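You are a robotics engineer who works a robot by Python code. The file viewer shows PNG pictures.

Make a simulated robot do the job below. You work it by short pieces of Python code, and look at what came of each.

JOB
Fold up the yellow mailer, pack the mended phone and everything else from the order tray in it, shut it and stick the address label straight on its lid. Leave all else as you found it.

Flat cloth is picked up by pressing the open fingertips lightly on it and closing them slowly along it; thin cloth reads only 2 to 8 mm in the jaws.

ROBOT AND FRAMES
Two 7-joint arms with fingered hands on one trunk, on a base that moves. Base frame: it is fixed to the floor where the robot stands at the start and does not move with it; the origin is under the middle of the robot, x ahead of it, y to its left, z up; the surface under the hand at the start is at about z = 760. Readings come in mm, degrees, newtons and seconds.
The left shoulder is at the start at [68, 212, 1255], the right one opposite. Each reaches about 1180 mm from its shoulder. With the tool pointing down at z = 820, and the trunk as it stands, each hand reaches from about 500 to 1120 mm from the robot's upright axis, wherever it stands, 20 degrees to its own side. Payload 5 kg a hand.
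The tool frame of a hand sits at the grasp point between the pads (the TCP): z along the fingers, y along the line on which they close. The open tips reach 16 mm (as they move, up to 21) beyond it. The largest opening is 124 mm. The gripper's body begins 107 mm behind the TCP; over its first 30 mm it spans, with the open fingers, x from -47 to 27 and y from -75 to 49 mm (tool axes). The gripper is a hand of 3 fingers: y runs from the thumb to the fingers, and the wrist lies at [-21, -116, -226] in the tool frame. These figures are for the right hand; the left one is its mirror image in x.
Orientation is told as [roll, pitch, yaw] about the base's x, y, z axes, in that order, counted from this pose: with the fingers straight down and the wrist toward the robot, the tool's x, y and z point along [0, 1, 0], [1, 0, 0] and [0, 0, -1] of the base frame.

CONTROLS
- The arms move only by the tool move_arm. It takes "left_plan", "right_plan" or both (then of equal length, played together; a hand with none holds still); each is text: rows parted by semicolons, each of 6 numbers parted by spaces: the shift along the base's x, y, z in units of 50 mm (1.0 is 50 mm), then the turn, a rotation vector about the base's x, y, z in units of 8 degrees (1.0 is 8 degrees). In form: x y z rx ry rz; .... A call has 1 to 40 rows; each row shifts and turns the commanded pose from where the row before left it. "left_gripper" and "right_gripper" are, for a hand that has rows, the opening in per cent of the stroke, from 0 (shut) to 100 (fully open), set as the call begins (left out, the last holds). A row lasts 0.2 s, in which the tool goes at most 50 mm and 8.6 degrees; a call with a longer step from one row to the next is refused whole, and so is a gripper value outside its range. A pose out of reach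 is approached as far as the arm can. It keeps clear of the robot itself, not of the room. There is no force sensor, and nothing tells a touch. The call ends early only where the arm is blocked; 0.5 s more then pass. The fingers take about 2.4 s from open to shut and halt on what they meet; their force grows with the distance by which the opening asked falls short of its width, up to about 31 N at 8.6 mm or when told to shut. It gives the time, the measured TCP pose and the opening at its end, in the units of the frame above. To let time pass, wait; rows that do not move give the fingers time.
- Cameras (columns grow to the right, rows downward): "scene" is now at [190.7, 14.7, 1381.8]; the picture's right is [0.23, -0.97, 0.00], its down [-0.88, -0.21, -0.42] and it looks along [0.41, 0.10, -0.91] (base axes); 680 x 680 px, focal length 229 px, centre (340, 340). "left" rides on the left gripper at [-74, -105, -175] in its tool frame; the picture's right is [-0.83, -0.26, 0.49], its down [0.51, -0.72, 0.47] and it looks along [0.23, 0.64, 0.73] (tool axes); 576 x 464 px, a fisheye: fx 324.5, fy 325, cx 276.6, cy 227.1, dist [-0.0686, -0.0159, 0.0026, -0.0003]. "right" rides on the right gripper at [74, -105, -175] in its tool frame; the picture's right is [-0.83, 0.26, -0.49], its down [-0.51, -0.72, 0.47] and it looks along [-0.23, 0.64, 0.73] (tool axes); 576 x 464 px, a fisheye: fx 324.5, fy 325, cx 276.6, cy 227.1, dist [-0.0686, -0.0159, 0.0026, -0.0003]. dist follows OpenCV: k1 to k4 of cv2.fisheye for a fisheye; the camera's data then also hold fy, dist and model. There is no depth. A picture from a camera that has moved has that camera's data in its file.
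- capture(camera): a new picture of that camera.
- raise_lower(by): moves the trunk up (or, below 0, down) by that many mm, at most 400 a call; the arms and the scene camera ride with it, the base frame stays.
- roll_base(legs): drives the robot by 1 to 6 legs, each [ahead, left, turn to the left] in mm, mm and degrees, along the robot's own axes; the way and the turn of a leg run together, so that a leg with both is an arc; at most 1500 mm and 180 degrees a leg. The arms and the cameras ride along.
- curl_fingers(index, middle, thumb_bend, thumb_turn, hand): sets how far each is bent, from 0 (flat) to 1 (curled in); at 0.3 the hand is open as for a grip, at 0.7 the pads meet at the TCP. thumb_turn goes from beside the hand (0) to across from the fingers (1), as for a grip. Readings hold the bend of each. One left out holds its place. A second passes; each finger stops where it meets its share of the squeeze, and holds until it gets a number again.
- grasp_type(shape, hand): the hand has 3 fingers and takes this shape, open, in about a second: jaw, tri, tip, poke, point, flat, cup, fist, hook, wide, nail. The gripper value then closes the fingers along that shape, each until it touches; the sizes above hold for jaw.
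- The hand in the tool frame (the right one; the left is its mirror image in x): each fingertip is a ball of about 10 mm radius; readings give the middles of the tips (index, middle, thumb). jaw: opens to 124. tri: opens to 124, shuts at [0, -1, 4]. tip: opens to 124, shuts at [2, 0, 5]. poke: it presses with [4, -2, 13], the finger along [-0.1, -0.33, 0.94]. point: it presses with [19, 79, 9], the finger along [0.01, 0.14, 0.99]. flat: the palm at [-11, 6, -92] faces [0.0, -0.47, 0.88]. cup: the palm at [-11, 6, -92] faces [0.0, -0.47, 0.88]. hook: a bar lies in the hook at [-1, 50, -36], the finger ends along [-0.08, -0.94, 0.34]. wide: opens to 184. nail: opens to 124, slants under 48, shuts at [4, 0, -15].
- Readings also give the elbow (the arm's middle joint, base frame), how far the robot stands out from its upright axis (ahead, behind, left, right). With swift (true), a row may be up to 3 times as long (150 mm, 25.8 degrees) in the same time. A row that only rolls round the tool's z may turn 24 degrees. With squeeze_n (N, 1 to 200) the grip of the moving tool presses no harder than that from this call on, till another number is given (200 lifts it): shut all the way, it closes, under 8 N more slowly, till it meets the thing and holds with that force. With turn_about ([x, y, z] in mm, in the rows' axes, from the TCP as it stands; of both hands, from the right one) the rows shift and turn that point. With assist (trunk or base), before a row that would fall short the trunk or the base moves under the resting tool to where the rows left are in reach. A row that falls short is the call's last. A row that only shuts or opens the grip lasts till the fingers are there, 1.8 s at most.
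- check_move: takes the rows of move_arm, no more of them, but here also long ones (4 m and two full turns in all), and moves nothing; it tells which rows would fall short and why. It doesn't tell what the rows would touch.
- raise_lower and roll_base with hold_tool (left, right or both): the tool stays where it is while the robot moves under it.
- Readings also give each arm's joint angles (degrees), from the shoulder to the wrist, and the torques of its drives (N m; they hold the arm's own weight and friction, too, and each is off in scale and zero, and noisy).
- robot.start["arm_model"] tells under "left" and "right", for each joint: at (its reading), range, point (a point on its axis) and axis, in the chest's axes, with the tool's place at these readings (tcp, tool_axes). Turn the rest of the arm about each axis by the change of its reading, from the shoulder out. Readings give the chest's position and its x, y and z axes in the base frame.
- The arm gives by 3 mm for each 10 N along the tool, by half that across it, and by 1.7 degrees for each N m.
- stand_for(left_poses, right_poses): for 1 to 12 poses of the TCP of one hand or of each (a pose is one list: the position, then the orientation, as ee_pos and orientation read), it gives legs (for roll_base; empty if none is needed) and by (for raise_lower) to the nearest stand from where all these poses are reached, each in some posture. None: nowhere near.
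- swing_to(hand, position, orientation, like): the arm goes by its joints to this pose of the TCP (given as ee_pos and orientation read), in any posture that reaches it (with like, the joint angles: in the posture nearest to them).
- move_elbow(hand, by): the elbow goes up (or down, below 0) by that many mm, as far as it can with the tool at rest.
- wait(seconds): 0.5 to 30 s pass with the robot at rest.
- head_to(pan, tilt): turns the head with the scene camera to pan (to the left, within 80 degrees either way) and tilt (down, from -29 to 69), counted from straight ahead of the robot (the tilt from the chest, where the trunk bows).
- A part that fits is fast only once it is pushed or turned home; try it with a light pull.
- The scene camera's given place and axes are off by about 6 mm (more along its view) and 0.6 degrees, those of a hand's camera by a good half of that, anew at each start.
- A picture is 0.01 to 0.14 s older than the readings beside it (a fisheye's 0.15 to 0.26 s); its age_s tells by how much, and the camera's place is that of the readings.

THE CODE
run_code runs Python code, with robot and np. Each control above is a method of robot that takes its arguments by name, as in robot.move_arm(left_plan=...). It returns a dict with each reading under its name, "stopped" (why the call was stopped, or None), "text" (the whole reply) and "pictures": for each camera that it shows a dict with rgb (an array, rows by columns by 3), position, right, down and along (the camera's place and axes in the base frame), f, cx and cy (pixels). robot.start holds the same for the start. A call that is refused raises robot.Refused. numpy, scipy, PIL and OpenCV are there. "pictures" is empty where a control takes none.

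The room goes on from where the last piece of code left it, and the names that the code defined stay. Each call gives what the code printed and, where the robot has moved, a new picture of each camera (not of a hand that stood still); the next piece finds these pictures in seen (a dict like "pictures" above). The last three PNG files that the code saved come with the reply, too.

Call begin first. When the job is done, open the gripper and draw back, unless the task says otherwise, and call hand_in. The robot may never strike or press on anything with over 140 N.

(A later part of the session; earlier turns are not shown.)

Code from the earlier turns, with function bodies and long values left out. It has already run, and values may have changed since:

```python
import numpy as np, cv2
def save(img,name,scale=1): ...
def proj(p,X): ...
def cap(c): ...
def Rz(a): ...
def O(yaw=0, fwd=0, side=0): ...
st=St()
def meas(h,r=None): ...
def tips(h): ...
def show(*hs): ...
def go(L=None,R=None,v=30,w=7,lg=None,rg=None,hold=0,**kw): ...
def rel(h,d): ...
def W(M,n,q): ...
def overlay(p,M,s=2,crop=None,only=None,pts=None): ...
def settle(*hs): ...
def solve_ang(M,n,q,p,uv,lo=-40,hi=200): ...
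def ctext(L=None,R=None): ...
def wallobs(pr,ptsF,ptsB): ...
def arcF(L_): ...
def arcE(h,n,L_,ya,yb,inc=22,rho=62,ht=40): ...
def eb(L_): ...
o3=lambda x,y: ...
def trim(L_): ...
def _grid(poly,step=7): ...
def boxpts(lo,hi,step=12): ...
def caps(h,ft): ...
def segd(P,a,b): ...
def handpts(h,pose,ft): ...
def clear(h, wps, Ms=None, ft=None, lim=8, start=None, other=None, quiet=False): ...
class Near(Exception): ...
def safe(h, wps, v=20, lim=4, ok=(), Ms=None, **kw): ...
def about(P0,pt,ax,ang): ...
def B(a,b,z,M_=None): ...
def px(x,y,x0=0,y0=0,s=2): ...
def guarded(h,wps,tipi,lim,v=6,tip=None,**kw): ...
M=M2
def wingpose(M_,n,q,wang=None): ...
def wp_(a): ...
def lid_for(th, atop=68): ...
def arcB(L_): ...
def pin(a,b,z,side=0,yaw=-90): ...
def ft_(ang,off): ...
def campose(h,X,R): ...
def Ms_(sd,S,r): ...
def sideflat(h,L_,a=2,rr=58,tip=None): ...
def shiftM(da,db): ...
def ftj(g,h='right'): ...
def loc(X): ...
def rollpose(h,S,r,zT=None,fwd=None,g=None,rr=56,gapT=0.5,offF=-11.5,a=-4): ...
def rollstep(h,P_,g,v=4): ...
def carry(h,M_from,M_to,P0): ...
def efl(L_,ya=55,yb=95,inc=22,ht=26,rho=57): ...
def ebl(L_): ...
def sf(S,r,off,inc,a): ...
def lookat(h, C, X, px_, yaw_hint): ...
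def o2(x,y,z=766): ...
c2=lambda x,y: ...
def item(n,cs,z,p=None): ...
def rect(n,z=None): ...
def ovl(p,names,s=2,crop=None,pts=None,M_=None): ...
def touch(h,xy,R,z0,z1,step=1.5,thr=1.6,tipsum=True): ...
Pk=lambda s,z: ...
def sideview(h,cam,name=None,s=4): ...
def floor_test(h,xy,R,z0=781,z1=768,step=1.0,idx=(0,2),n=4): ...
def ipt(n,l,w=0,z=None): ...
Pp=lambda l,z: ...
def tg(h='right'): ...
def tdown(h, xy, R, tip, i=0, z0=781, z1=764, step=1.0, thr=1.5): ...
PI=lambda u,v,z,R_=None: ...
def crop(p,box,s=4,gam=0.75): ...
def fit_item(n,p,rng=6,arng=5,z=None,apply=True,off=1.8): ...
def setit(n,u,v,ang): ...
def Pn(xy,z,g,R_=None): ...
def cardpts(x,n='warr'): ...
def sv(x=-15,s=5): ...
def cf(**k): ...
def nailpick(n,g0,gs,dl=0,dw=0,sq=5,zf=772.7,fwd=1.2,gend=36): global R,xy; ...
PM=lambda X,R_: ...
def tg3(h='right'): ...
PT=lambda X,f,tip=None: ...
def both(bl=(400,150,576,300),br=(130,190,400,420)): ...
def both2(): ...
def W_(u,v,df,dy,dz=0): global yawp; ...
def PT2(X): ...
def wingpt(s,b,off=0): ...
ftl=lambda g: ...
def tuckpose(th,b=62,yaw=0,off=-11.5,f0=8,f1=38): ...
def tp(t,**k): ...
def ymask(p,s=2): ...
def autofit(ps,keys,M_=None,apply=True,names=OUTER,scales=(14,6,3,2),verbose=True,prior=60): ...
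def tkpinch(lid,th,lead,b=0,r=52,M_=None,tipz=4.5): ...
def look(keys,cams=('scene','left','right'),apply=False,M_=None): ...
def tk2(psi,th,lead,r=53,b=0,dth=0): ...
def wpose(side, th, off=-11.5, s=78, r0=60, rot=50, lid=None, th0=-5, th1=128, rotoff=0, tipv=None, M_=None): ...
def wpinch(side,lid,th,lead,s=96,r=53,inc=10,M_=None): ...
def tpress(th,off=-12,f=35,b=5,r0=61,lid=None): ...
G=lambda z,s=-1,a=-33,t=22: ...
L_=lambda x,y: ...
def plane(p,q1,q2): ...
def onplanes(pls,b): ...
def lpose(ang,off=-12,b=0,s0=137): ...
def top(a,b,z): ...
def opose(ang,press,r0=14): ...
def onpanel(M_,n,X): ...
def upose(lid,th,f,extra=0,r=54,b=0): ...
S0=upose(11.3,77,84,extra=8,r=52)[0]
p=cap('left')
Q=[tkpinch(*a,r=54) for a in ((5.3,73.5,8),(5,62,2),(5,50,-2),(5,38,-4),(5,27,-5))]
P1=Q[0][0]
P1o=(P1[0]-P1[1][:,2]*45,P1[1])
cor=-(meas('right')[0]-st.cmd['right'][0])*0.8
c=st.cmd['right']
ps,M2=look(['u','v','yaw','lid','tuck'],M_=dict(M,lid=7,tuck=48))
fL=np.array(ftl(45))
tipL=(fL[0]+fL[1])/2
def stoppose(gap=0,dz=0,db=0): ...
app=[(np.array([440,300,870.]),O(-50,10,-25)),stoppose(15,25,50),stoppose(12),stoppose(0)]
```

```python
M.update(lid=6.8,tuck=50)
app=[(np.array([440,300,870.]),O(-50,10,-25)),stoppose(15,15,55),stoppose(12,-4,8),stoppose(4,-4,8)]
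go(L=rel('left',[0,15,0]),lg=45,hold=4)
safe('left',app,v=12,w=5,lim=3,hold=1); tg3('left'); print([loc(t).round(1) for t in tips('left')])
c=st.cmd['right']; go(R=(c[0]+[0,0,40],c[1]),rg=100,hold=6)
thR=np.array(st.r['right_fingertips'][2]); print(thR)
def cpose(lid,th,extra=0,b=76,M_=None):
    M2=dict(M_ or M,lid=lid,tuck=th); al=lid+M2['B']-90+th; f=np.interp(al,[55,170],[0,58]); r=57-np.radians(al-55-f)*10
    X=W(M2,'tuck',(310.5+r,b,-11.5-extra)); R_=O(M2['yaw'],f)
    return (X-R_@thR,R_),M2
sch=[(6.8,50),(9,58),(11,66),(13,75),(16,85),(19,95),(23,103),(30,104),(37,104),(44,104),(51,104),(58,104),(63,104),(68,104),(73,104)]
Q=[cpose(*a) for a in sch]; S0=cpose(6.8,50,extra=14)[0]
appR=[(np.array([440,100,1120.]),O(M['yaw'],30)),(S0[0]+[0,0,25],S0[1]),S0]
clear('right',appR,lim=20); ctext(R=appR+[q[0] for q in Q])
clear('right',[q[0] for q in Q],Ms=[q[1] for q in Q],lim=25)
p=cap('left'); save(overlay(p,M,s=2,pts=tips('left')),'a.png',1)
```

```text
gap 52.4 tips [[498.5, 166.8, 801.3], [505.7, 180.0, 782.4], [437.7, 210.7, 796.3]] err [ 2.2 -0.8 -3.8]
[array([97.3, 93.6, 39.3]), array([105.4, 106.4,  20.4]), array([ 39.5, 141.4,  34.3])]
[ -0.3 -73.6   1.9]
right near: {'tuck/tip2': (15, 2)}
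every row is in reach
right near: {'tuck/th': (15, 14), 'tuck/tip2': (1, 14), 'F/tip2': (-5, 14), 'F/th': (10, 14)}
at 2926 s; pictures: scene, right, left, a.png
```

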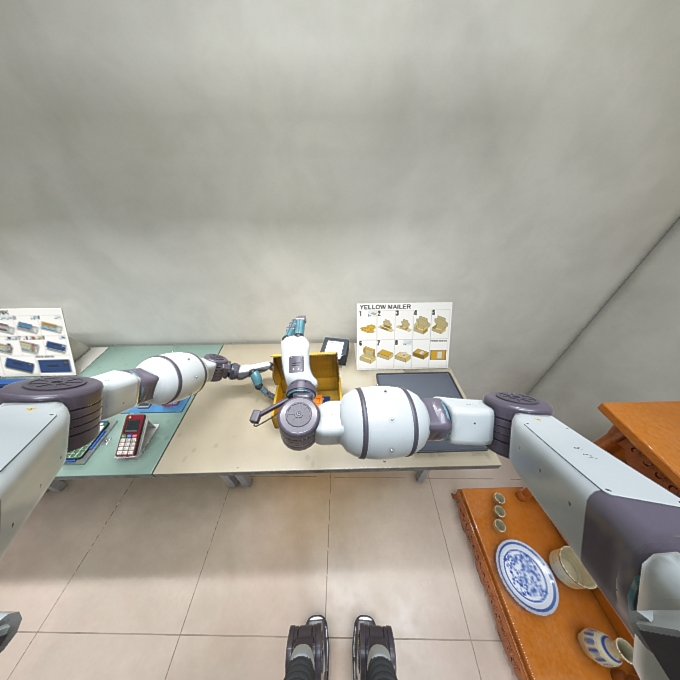

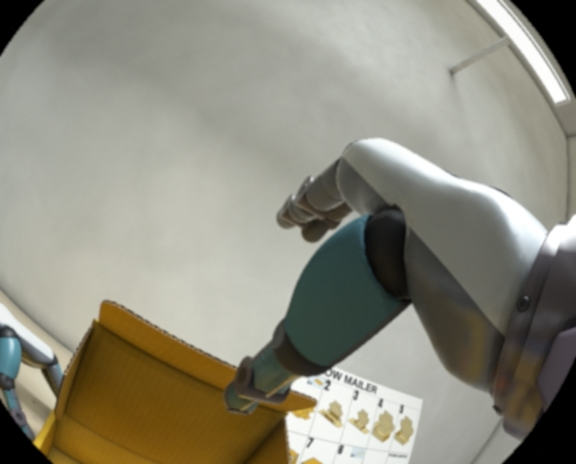

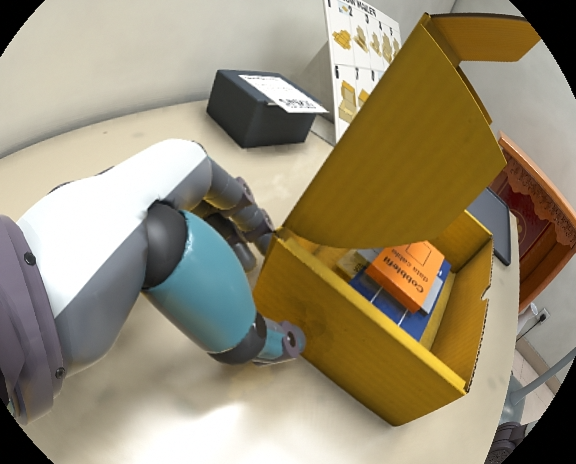

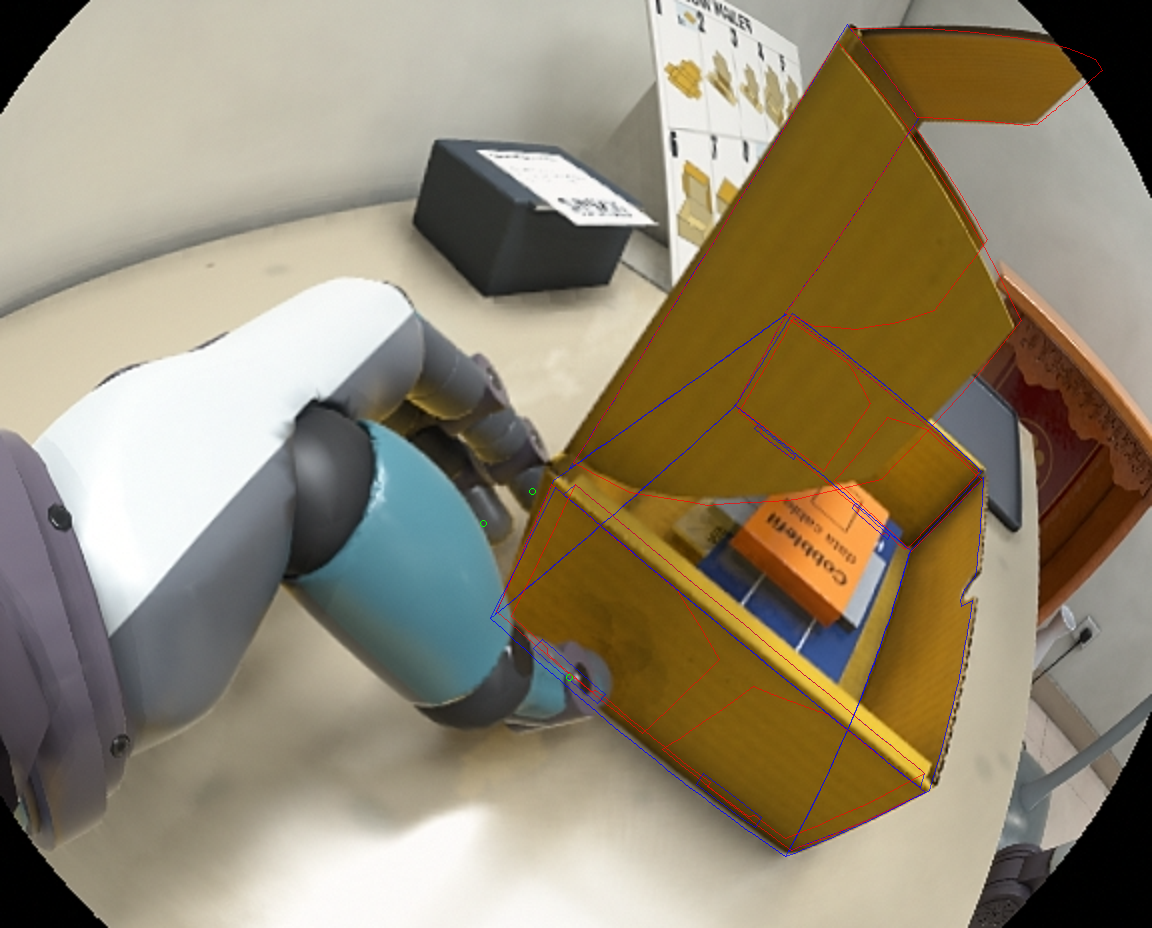

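```python
def cpose(lid,th,extra=0,b=76,M_=None):
    M2=dict(M_ or M,lid=lid,tuck=th); al=lid+M2['B']-90+th; f=np.interp(al,[55,170],[0,58]); r=54-np.radians(al-55-f)*10
    X=W(M2,'tuck',(310.5+r,b,-11.5-extra)); R_=O(M2['yaw'],f)
    return (X-R_@thR,R_),M2
go(L=rel('left',Rz(M['yaw'])@[-5.5,0,0]),v=2,hold=1); print([loc(t).round(1) for t in tips('left')])
Q=[cpose(*a) for a in sch]; S0=cpose(6.8,50,extra=14)[0]
safe('right',[appR[0],(S0[0]+[0,0,25],S0[1]),S0],v=14,w=5,lim=6,hold=1); tg3()
cor=-(meas('right')[0]-st.cmd['right'][0])*0.7
go(R=[(q[0][0]+cor,q[0][1]) for q in Q[:7]],v=4,w=2.5,hold=1); tg3(); print(onpanel(Q[6][1],'tuck',tips('right')[2])-[310.5,0,0])
p=cap('left'); save(overlay(p,Q[6][1],s=3,crop=(250,0,576,440),pts=tips('right')),'a.png',1)
go(R=[(q[0][0]+cor,q[0][1]) for q in Q[7:11]],v=4,w=2.5,hold=1); tg3(); print(onpanel(Q[10][1],'tuck',tips('right')[2])-[310.5,0,0])
p=cap('left'); save(overlay(p,Q[10][1],s=3,crop=(250,100,576,440),pts=tips('right')),'b.png',1)
```

```text
[array([92.3, 94. , 37.5]), array([100.4, 107.4,  19.8]), array([ 34.4, 142.3,  33.7])]
  gap 120.9 tips [[582.3, 162.5, 1041.0], [586.5, 137.8, 1041.6], [440.9, 143.5, 1044.2]] err [-2.  -1.9 -0.6]
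  gap 120.9 tips [[498.8, 160.5, 1045.5], [502.3, 135.7, 1047.5], [373.1, 142.4, 966.8]] err [-4.2  0.2  0.4]
[ 55.3  77.3 -17.6]
  gap 120.9 tips [[430.5, 154.2, 1012.4], [433.4, 129.4, 1014.6], [329.3, 137.6, 904.9]] err [-3.1 -1.5  0.4]
[ 49.   75.4 -18.2]
at 2941 s; pictures: scene, right, left, a.png, b.png
```

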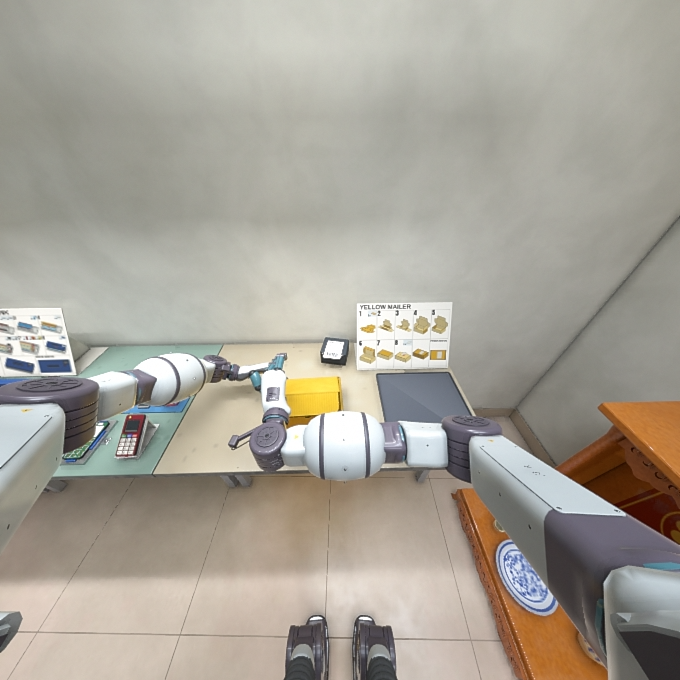

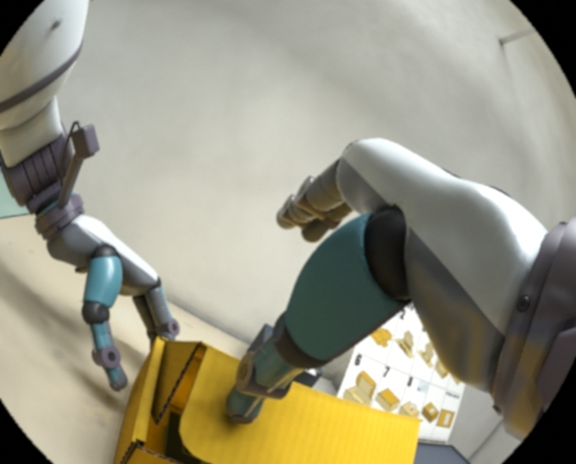

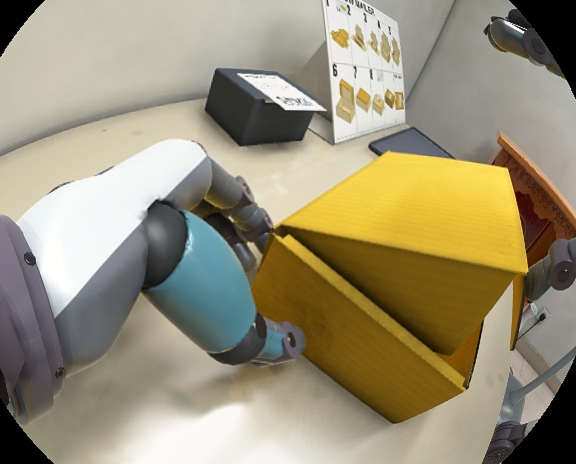

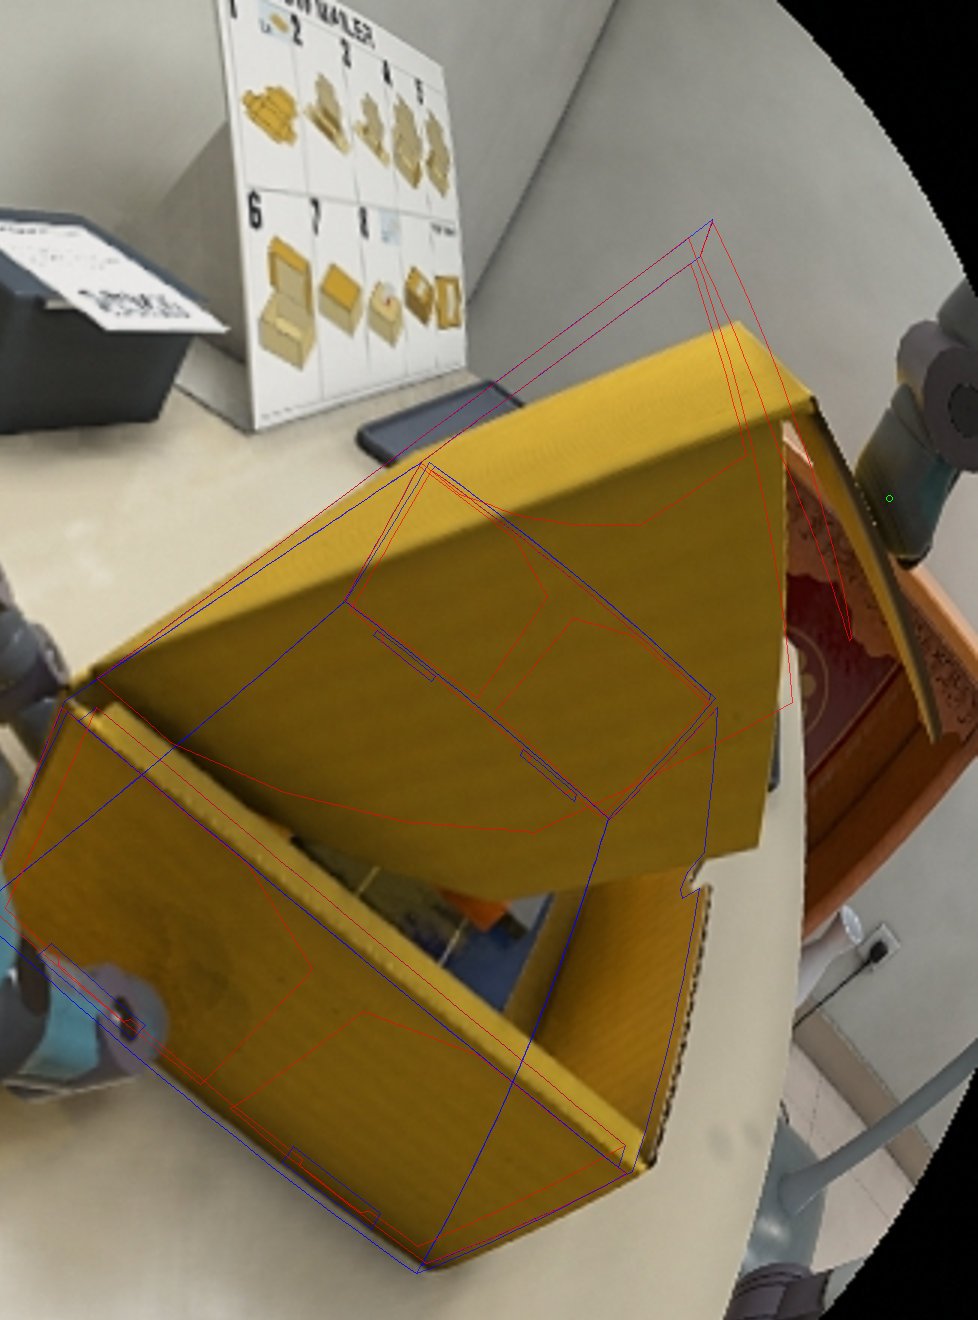

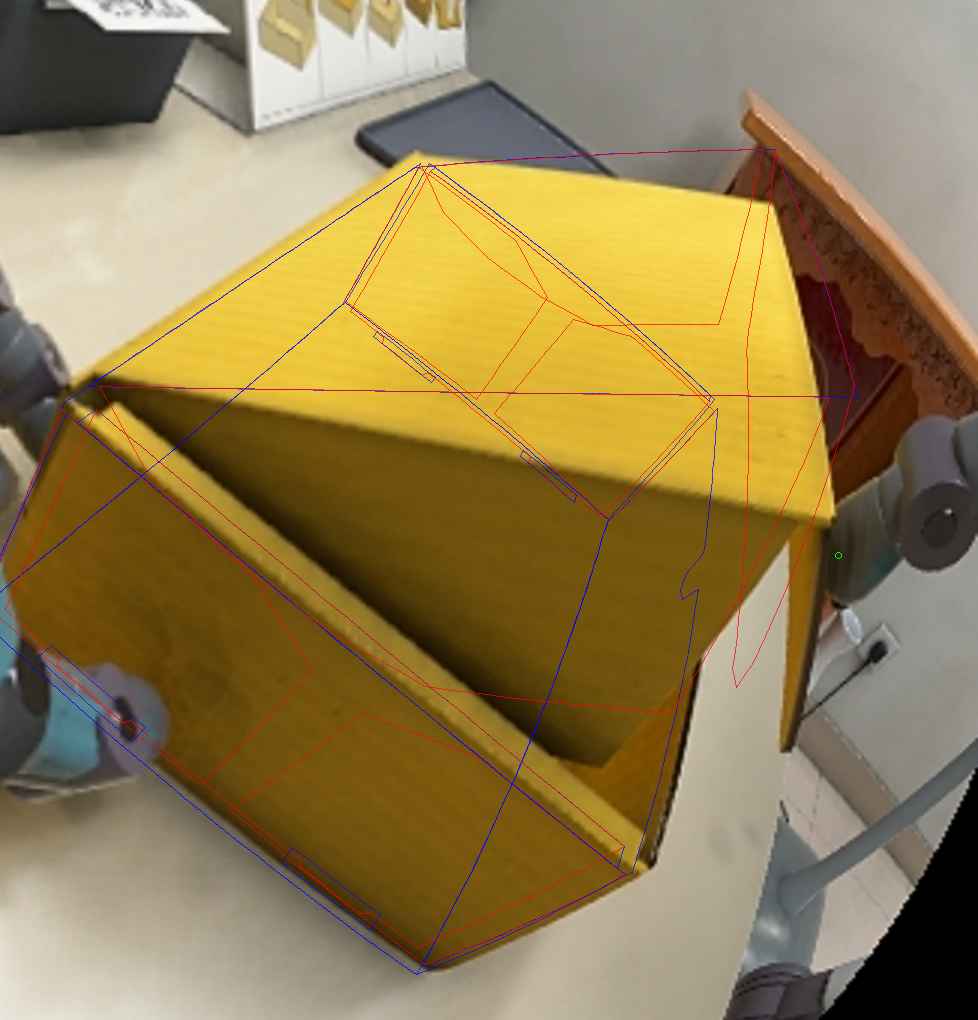

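```python
import inspect
ps={c:cap(c) for c in ('scene','left','right')}
show()
save(crop(ps['left'],(250,100,576,440),3),'l.png',1)
save(ps['right']['rgb'],'r.png',1)
save(crop(ps['scene'],(250,200,480,420),4),'s.png',1)
```

```text
left pos [466.  194.3 797.9] err [ 2.2  0.2 -4.1] rerr [ 0.4  0.  -0.2] gap 54.3 tips [[493.3, 166.8, 800.2], [500.4, 180.7, 782.1], [432.2, 211.3, 796.0]] q [70.8, 41.7, -102.8, 51.8, -11.7, 53.1, 128.1] elb [ 111.4  450.3 1192. ]
right pos [381.5 141.8 962.9] err [-3.1 -1.5  0.4] rerr [-0.3  0.2  0.2] gap 120.9 tips [[430.5, 154.2, 1012.4], [433.4, 129.4, 1014.6], [329.3, 137.6, 904.9]] q [55.3, 12.8, -91.5, 103.7, -39.5, -87.8, 89.9] elb [ 120.6 -337.8 1051.1]
at 2941 s; pictures: l.png, r.png, s.png
```

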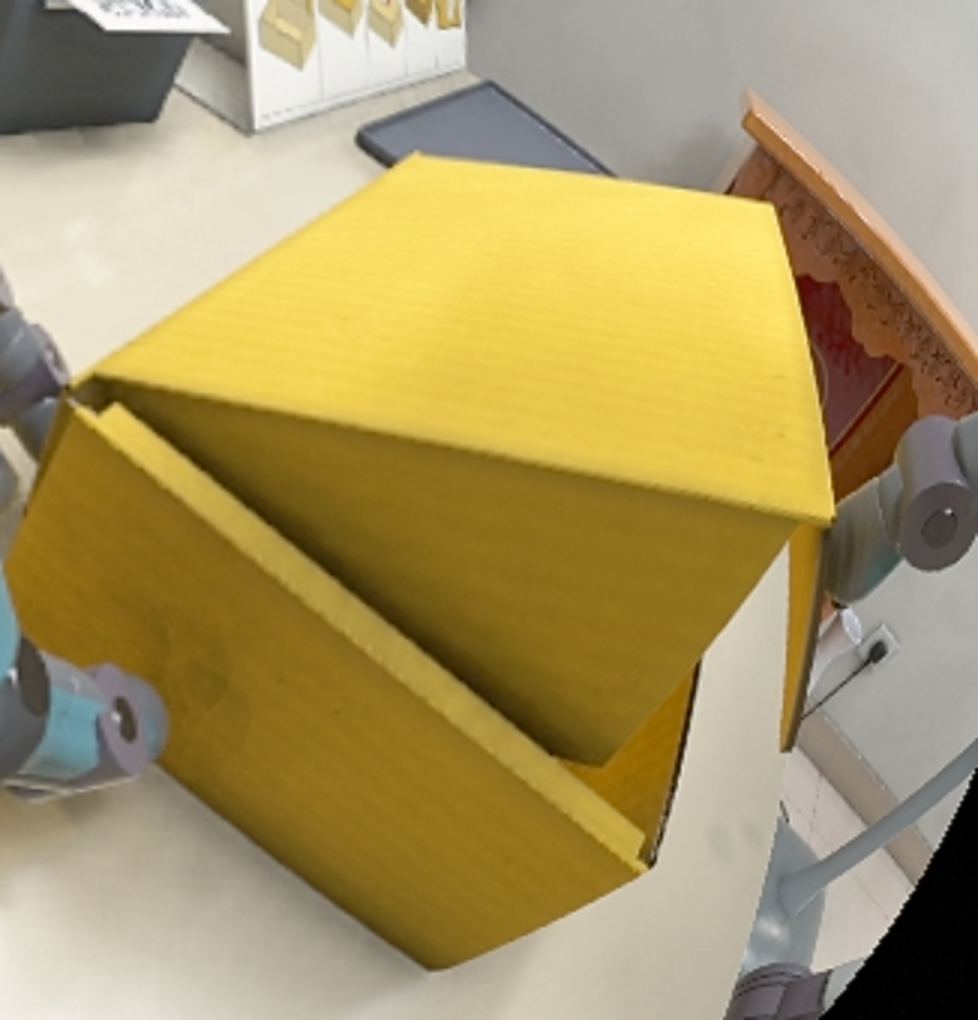

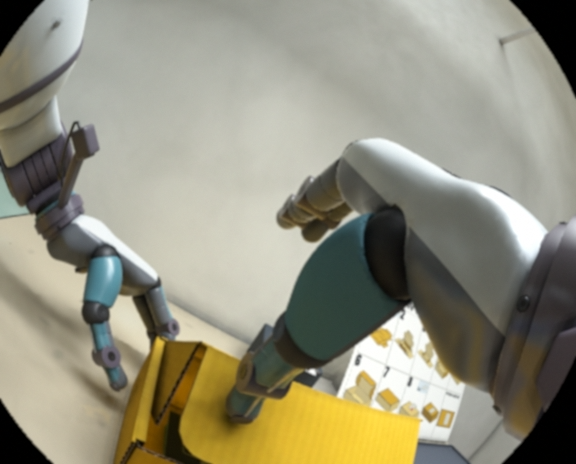

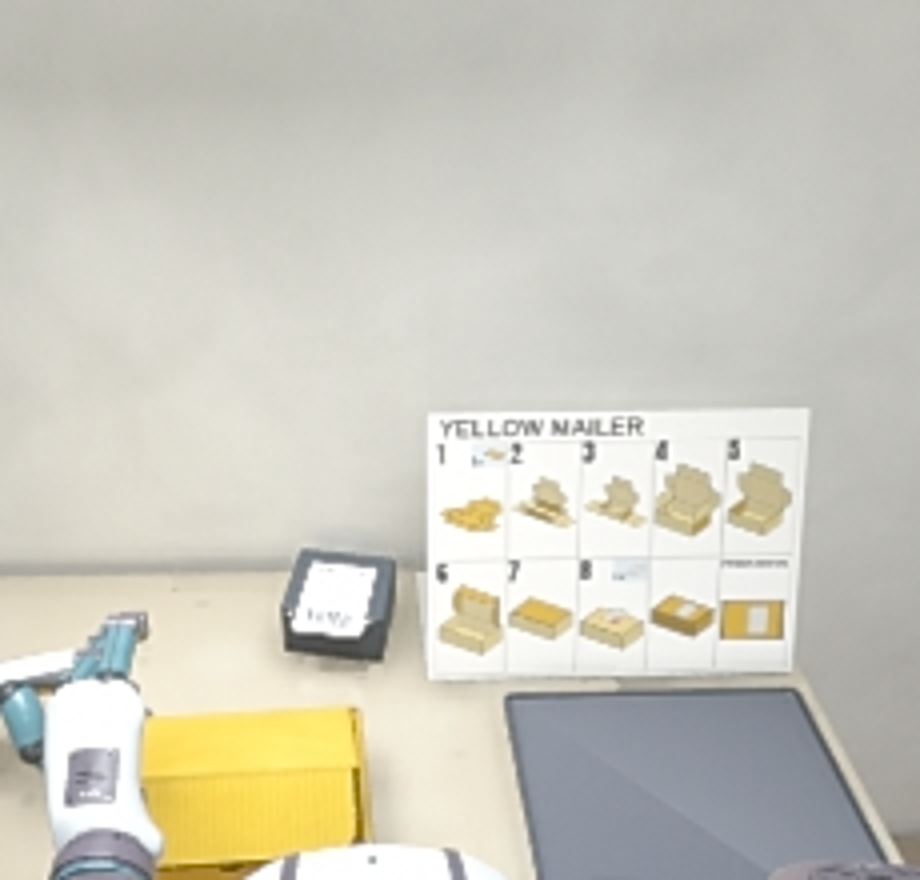

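```python
pl=ps['left']
print(solve_ang(M,'lid',(310.5,111.5),pl,(528.3,273.3)))
for lid,th in [(62,82),(60,80),(58,80)]:
    M2=dict(M,lid=lid,tuck=th)
    print(lid,th,[np.round(proj(pl,W(M2,n,q)),1) for n,q in [('lid',(310.5,111.5)),('lid',(310.5,-111.5)),('lid',(156,111.5)),('tuck',(383,100)),('tuck',(383,-100))]], onpanel(M2,'tuck',tips('right')[2]), loc(W(M2,'tuck',(383,0))))
M2=dict(M,lid=60,tuck=80)
save(overlay(pl,M2,s=3,crop=(250,100,576,440)),'l.png',1)
save(overlay(ps['right'],M2,s=3,crop=(80,280,460,464)),'r.png',1)
```

```text
(np.float64(59.5), np.float64(1.1))
62 82 [array([524.8, 285.6]), array([508. , 175.4]), array([279.2, 228.5]), array([498.6, 365.9]), array([506.3, 239. ])] [332.5  75.4  -9.8] [-96.7   0.   97.1]
60 80 [array([527.6, 276.6]), array([508.3, 170.8]), array([279.2, 228.5]), array([507.5, 361. ]), array([510.7, 234.9])] [338.4  75.4  -7.2] [-97.8   0.  104.9]
58 80 [array([530.1, 267.4]), array([508.5, 166.2]), array([279.2, 228.5]), array([513.3, 355.4]), array([513.2, 230.6])] [344.   75.4  -5.2] [-96.8   0.  111.2]
at 2941 s; pictures: l.png, r.png
```

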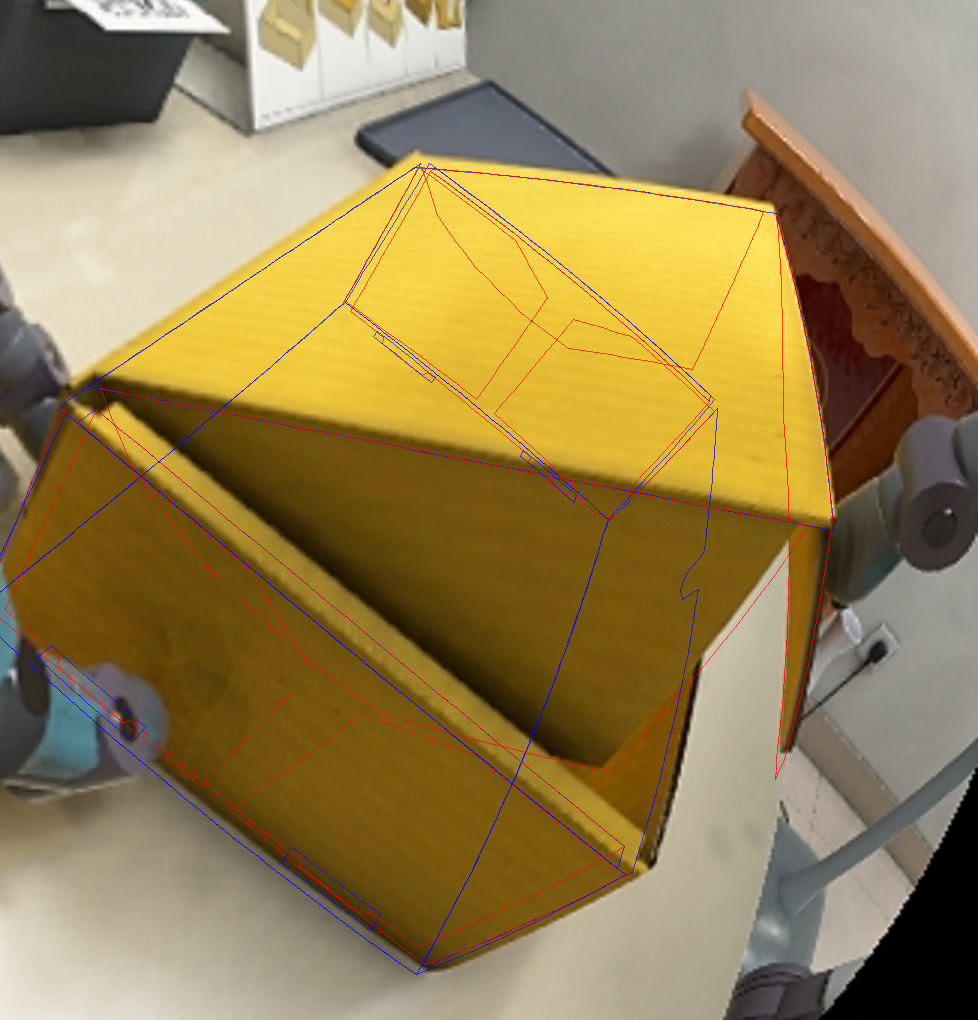

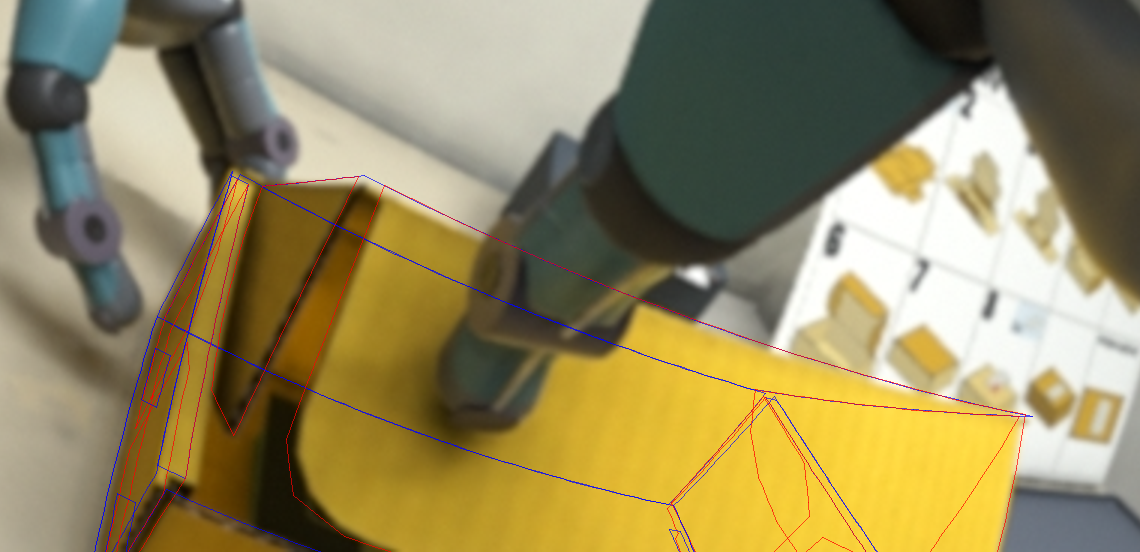

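```python
tt=tips('right')[2]
from scipy.optimize import brentq
th0=brentq(lambda th: onpanel(dict(M,lid=61,tuck=th),'tuck',tt)[2]+10.5,50,100); r0=onpanel(dict(M,lid=61,tuck=th0),'tuck',tt)[0]-310.5
print(th0,r0)
Pc=st.cmd['right']; print(Pc[0], Pc[1].round(2))
f0=np.degrees(np.arctan2(np.hypot(*Pc[1][:2,2]),-Pc[1][2,2])); print(f0)
cth=Pc[0]+Pc[1]@thR; cor2=cth-tt; print(cor2)
def cp2(lid,th,r,f,b=75.4):
    M2=dict(M,lid=lid,tuck=th); X=W(M2,'tuck',(310.5+r,b,-10.5))+cor2; R_=O(M['yaw'],f)
    return (X-R_@thR,R_)
wps=[cp2(61-2*t,th0+(91-th0)*t,r0,f0+11*t) for t in (0.33,0.66,1)]
for w_ in wps: print(w_[0].round(1),(w_[0]+w_[1]@thR).round(1))
print(ctext(R=wps))
go(R=wps,v=5,w=2)
settle('right'); show()
pl=cap('left'); pr=cap('right')
M2=dict(M,lid=59,tuck=91)
save(overlay(pl,M2,s=3,crop=(250,100,576,440),only=['lid','tuck','F','B']),'l.png',1)
save(overlay(pr,M2,s=3,crop=(80,280,460,464),only=['lid','tuck','F','B']),'r.png',1)
```

```text
85.47974547662697 24.24785972889663
[384.5 143.3 962.5] [[-0.1  0.7  0.8]
 [ 1.   0.   0.1]
 [-0.   0.8 -0.7]]
49.42608695652174
[8.9 2.4 0.5]
[382.  143.1 966.4] [339.4 140.1 906.5]
[379.4 143.  970.1] [340.6 140.2 907.5]
[376.5 142.8 973.6] [341.9 140.3 908.6]
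every row is in reach
None
left pos [466.  194.5 797.9] err [ 2.2  0.4 -4.1] rerr [ 0.4  0.  -0.2] gap 54.3 tips [[494.2, 166.5, 800.8], [500.3, 180.9, 782.1], [432.2, 211.5, 796.0]] q [70.6, 41.5, -102.8, 51.5, -11.7, 53.3, 128.0] elb [ 113.7  448.4 1189.9]
right pos [372.8 142.  972.9] err [0. 0. 0.] rerr [0. 0. 0.] gap 120.9 tips [[411.8, 153.6, 1030.8], [414.1, 128.7, 1033.3], [331.0, 139.0, 904.9]] q [54.9, 12.6, -95.7, 101.6, -51.6, -89.8, 94.4] elb [ 115.7 -335.3 1048.2]
at 2943 s; pictures: scene, right, l.png, r.png
```

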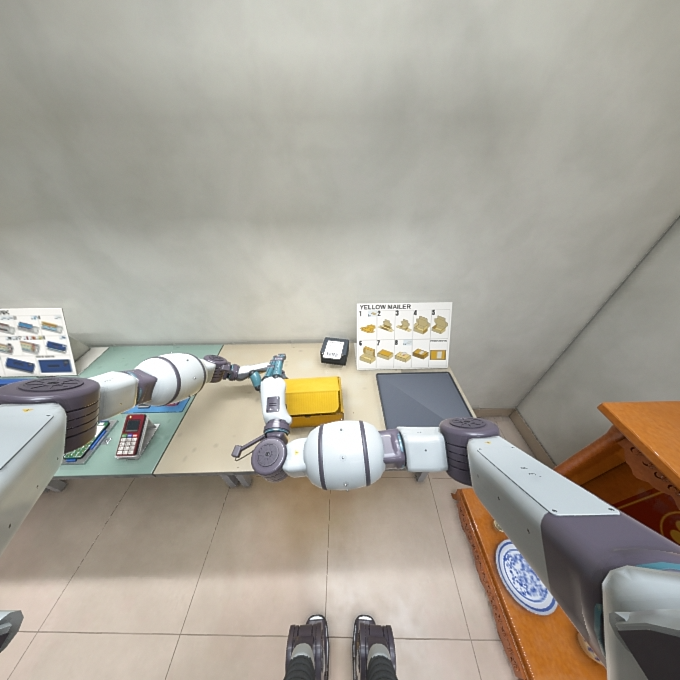

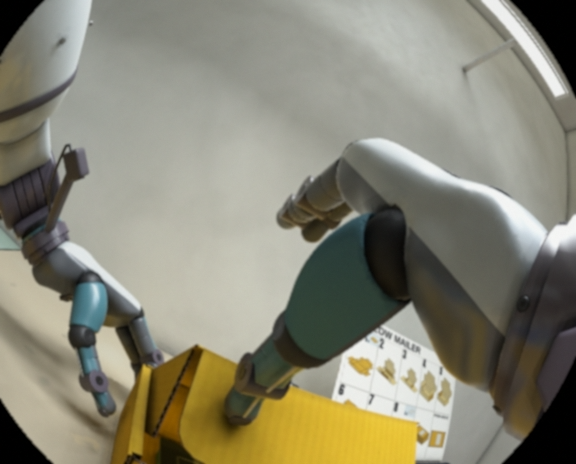

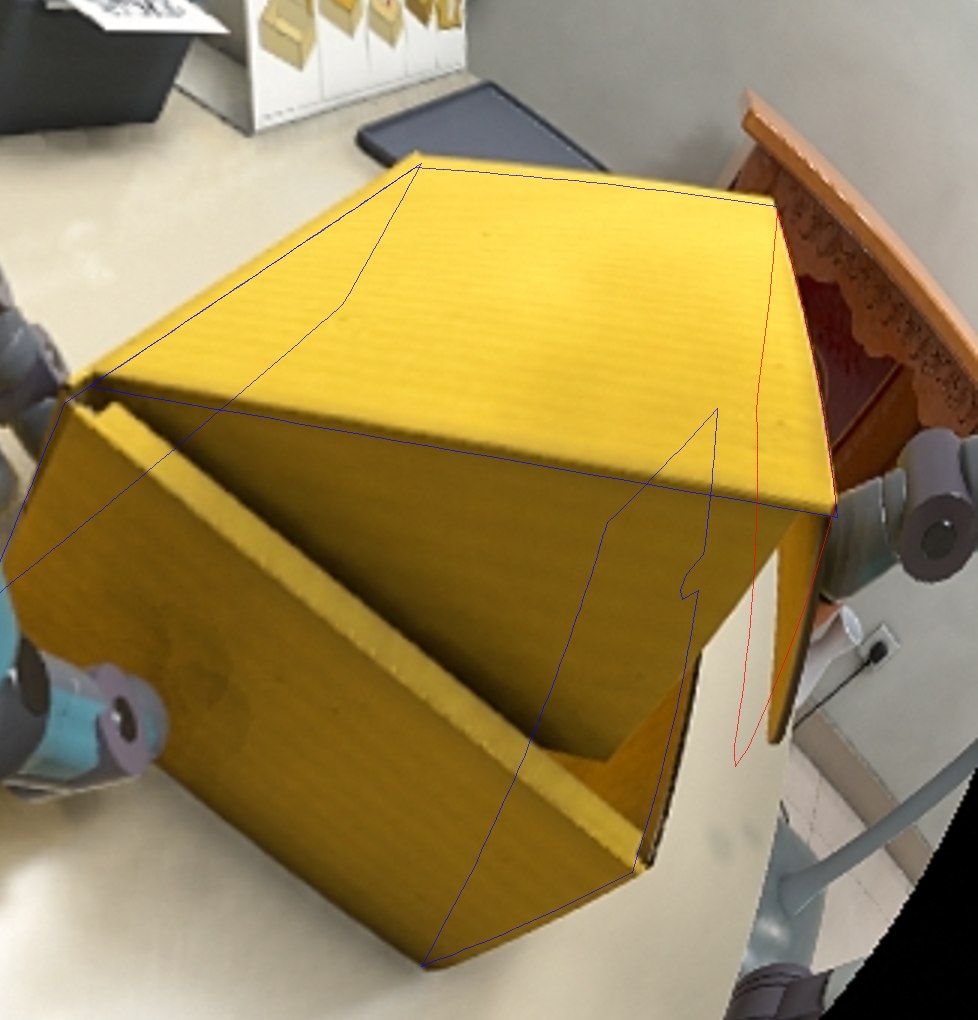

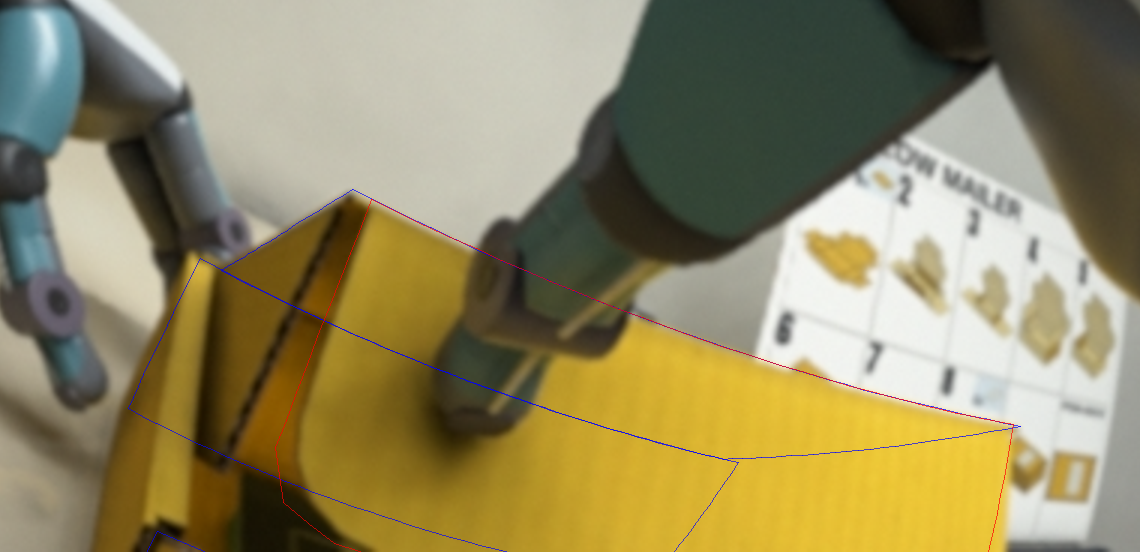

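```python
def thumb_tool():
    P=meas('right'); return (P[1].T@(tips('right')[2]-P[0])).round(1)
print(thumb_tool(), st.r.keys() if hasattr(st.r,'keys') else None)
def vw(lid,th,cams=('left','right')):
    global pl,pr
    M2=dict(M,lid=lid,tuck=th)
    if 'left' in cams:
        pl=cap('left'); save(overlay(pl,M2,s=3,crop=(250,100,576,440),only=['lid','tuck','F','B']),'l.png',1)
    if 'right' in cams:
        pr=cap('right'); save(overlay(pr,M2,s=3,crop=(80,280,460,464),only=['lid','tuck','F','B']),'r.png',1)
d=Rz(M['yaw'])@np.array([6,0,-1.5])
go(R=[rel('right',d)],v=4,hold=2)
show(); print(thumb_tool())
vw(59,91)
```

```text
[  0.2 -79.8  -2.3] dict_keys(['stopped', 'text', 'clock', 'left_ee_pos', 'left_orientation', 'left_finger_gap', 'left_shape', 'left_bend', 'left_fingertips', 'left_joint angles', 'left_joint torques', 'left_elbow', 'right_ee_pos', 'right_orientation', 'right_finger_gap', 'right_shape', 'right_bend', 'right_fingertips', 'right_joint angles', 'right_joint torques', 'right_elbow', "right joints allow a turn about the tool's z of", 'trunk travel left (down, up)', 'robot x, y, heading', 'stands out', 'chest position', 'chest axes', 'head pan, tilt', 'pictures'])
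left pos [466.2 194.4 798. ] err [ 2.4  0.3 -4. ] rerr [ 0.4  0.  -0.2] gap 54.6 tips [[494.4, 166.4, 800.9], [500.5, 180.9, 782.2], [432.4, 211.4, 796.1]] q [70.6, 41.5, -102.8, 51.5, -11.7, 53.2, 128.1] elb [ 113.7  448.4 1189.9]
right pos [376.5 144.1 971.6] err [-2.3  1.7  0.2] rerr [-0.1  0.2  0. ] gap 120.9 tips [[415.6, 155.9, 1029.4], [418.0, 131.0, 1031.9], [334.4, 139.3, 903.7]] q [55.0, 12.5, -95.4, 100.9, -51.3, -89.2, 94.6] elb [ 121.6 -332.  1049.6]
[ -1.5 -80.   -2.4]
at 2944 s; pictures: scene, right, l.png, r.png
```

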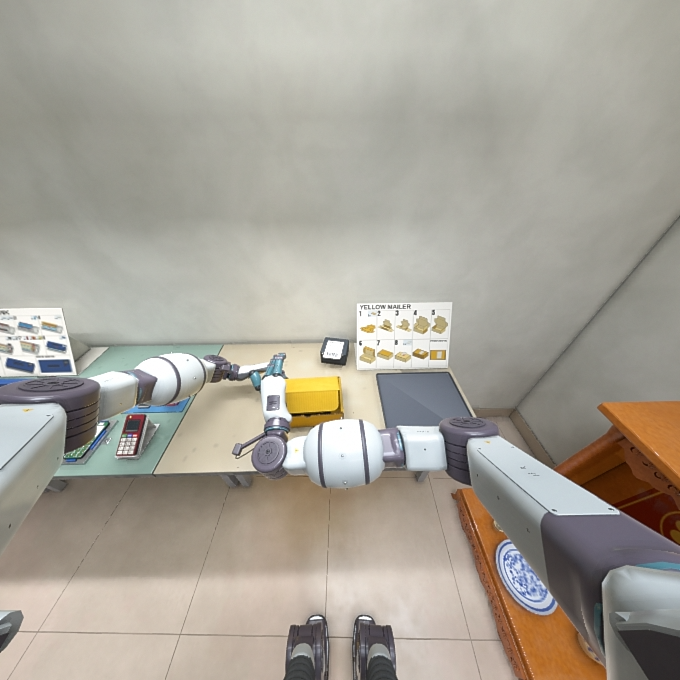

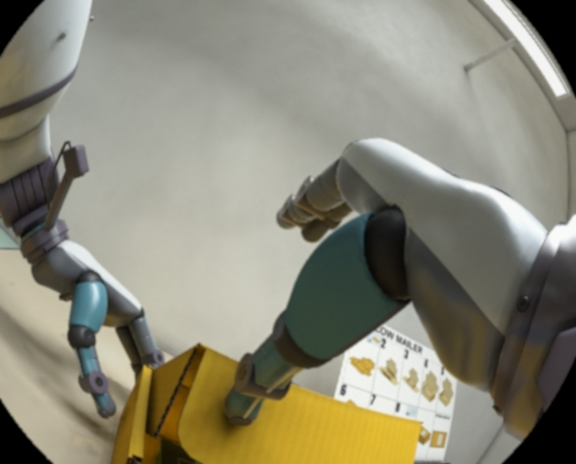

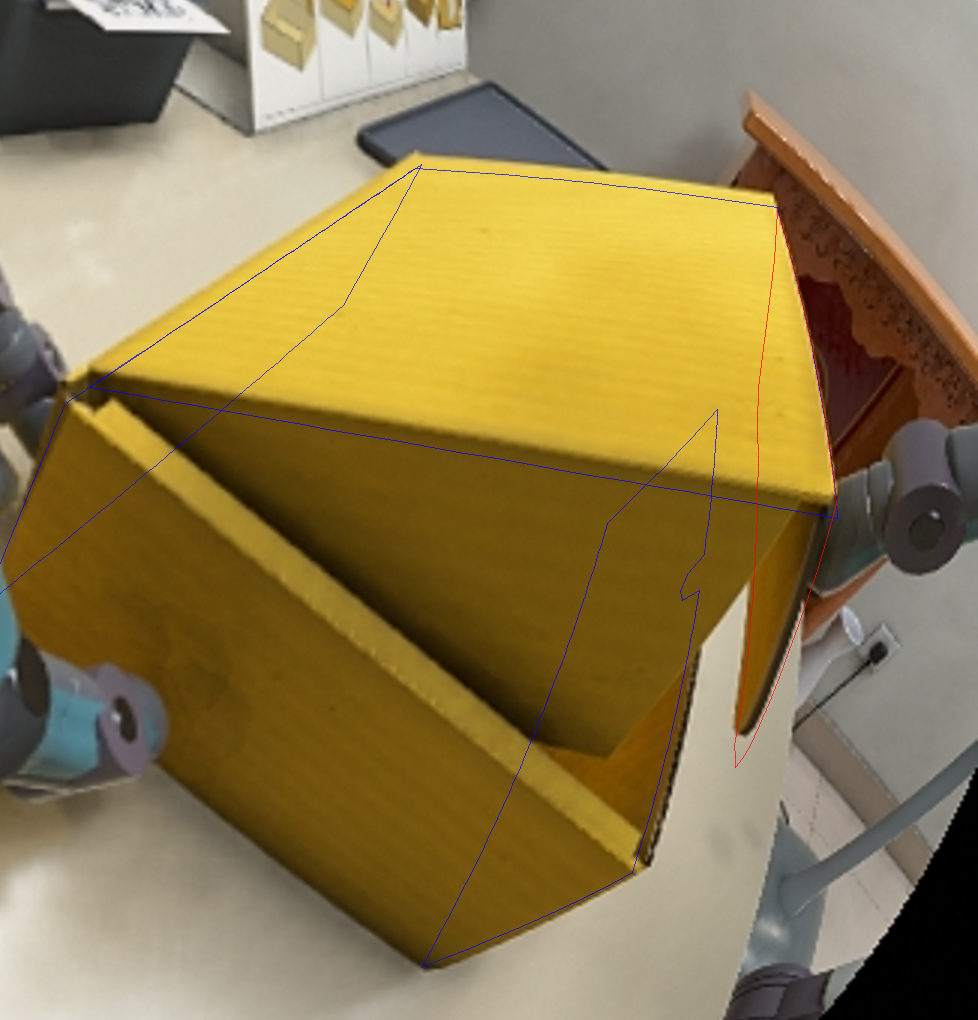

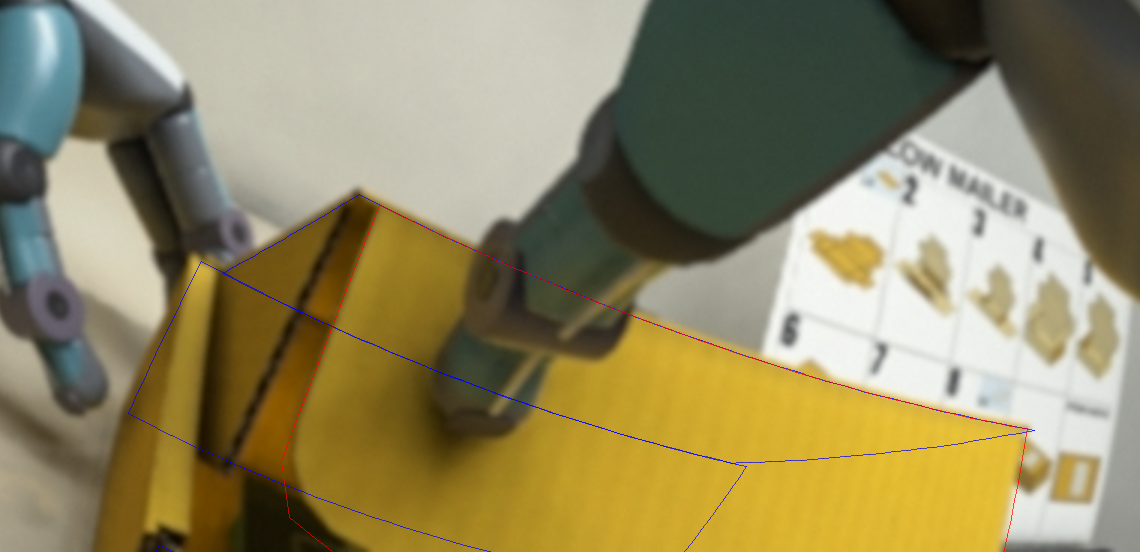

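```python
d=Rz(M['yaw'])@np.array([4,0,-3.5])
go(R=[rel('right',d)],v=4,hold=2)
show(); print(thumb_tool())
vw(59,101)
```

```text
left pos [466.2 194.3 797.7] err [ 2.4  0.2 -4.3] rerr [ 0.4  0.1 -0. ] gap 55.1 tips [[493.2, 166.5, 801.6], [500.5, 180.9, 781.8], [432.3, 211.2, 795.9]] q [70.6, 41.5, -102.8, 51.5, -11.7, 53.2, 128.1] elb [ 113.7  448.4 1189.9]
right pos [380.7 143.3 969.3] err [-2.1  0.7  1.4] rerr [0.  0.2 0.2] gap 120.9 tips [[419.8, 155.0, 1027.1], [422.2, 130.2, 1029.6], [338.6, 139.0, 901.2]] q [54.9, 12.4, -95.2, 100.3, -51.2, -88.7, 95.0] elb [ 120.4 -331.4 1045.8]
[ -1.1 -80.1  -2.3]
at 2945 s; pictures: scene, right, l.png, r.png
```

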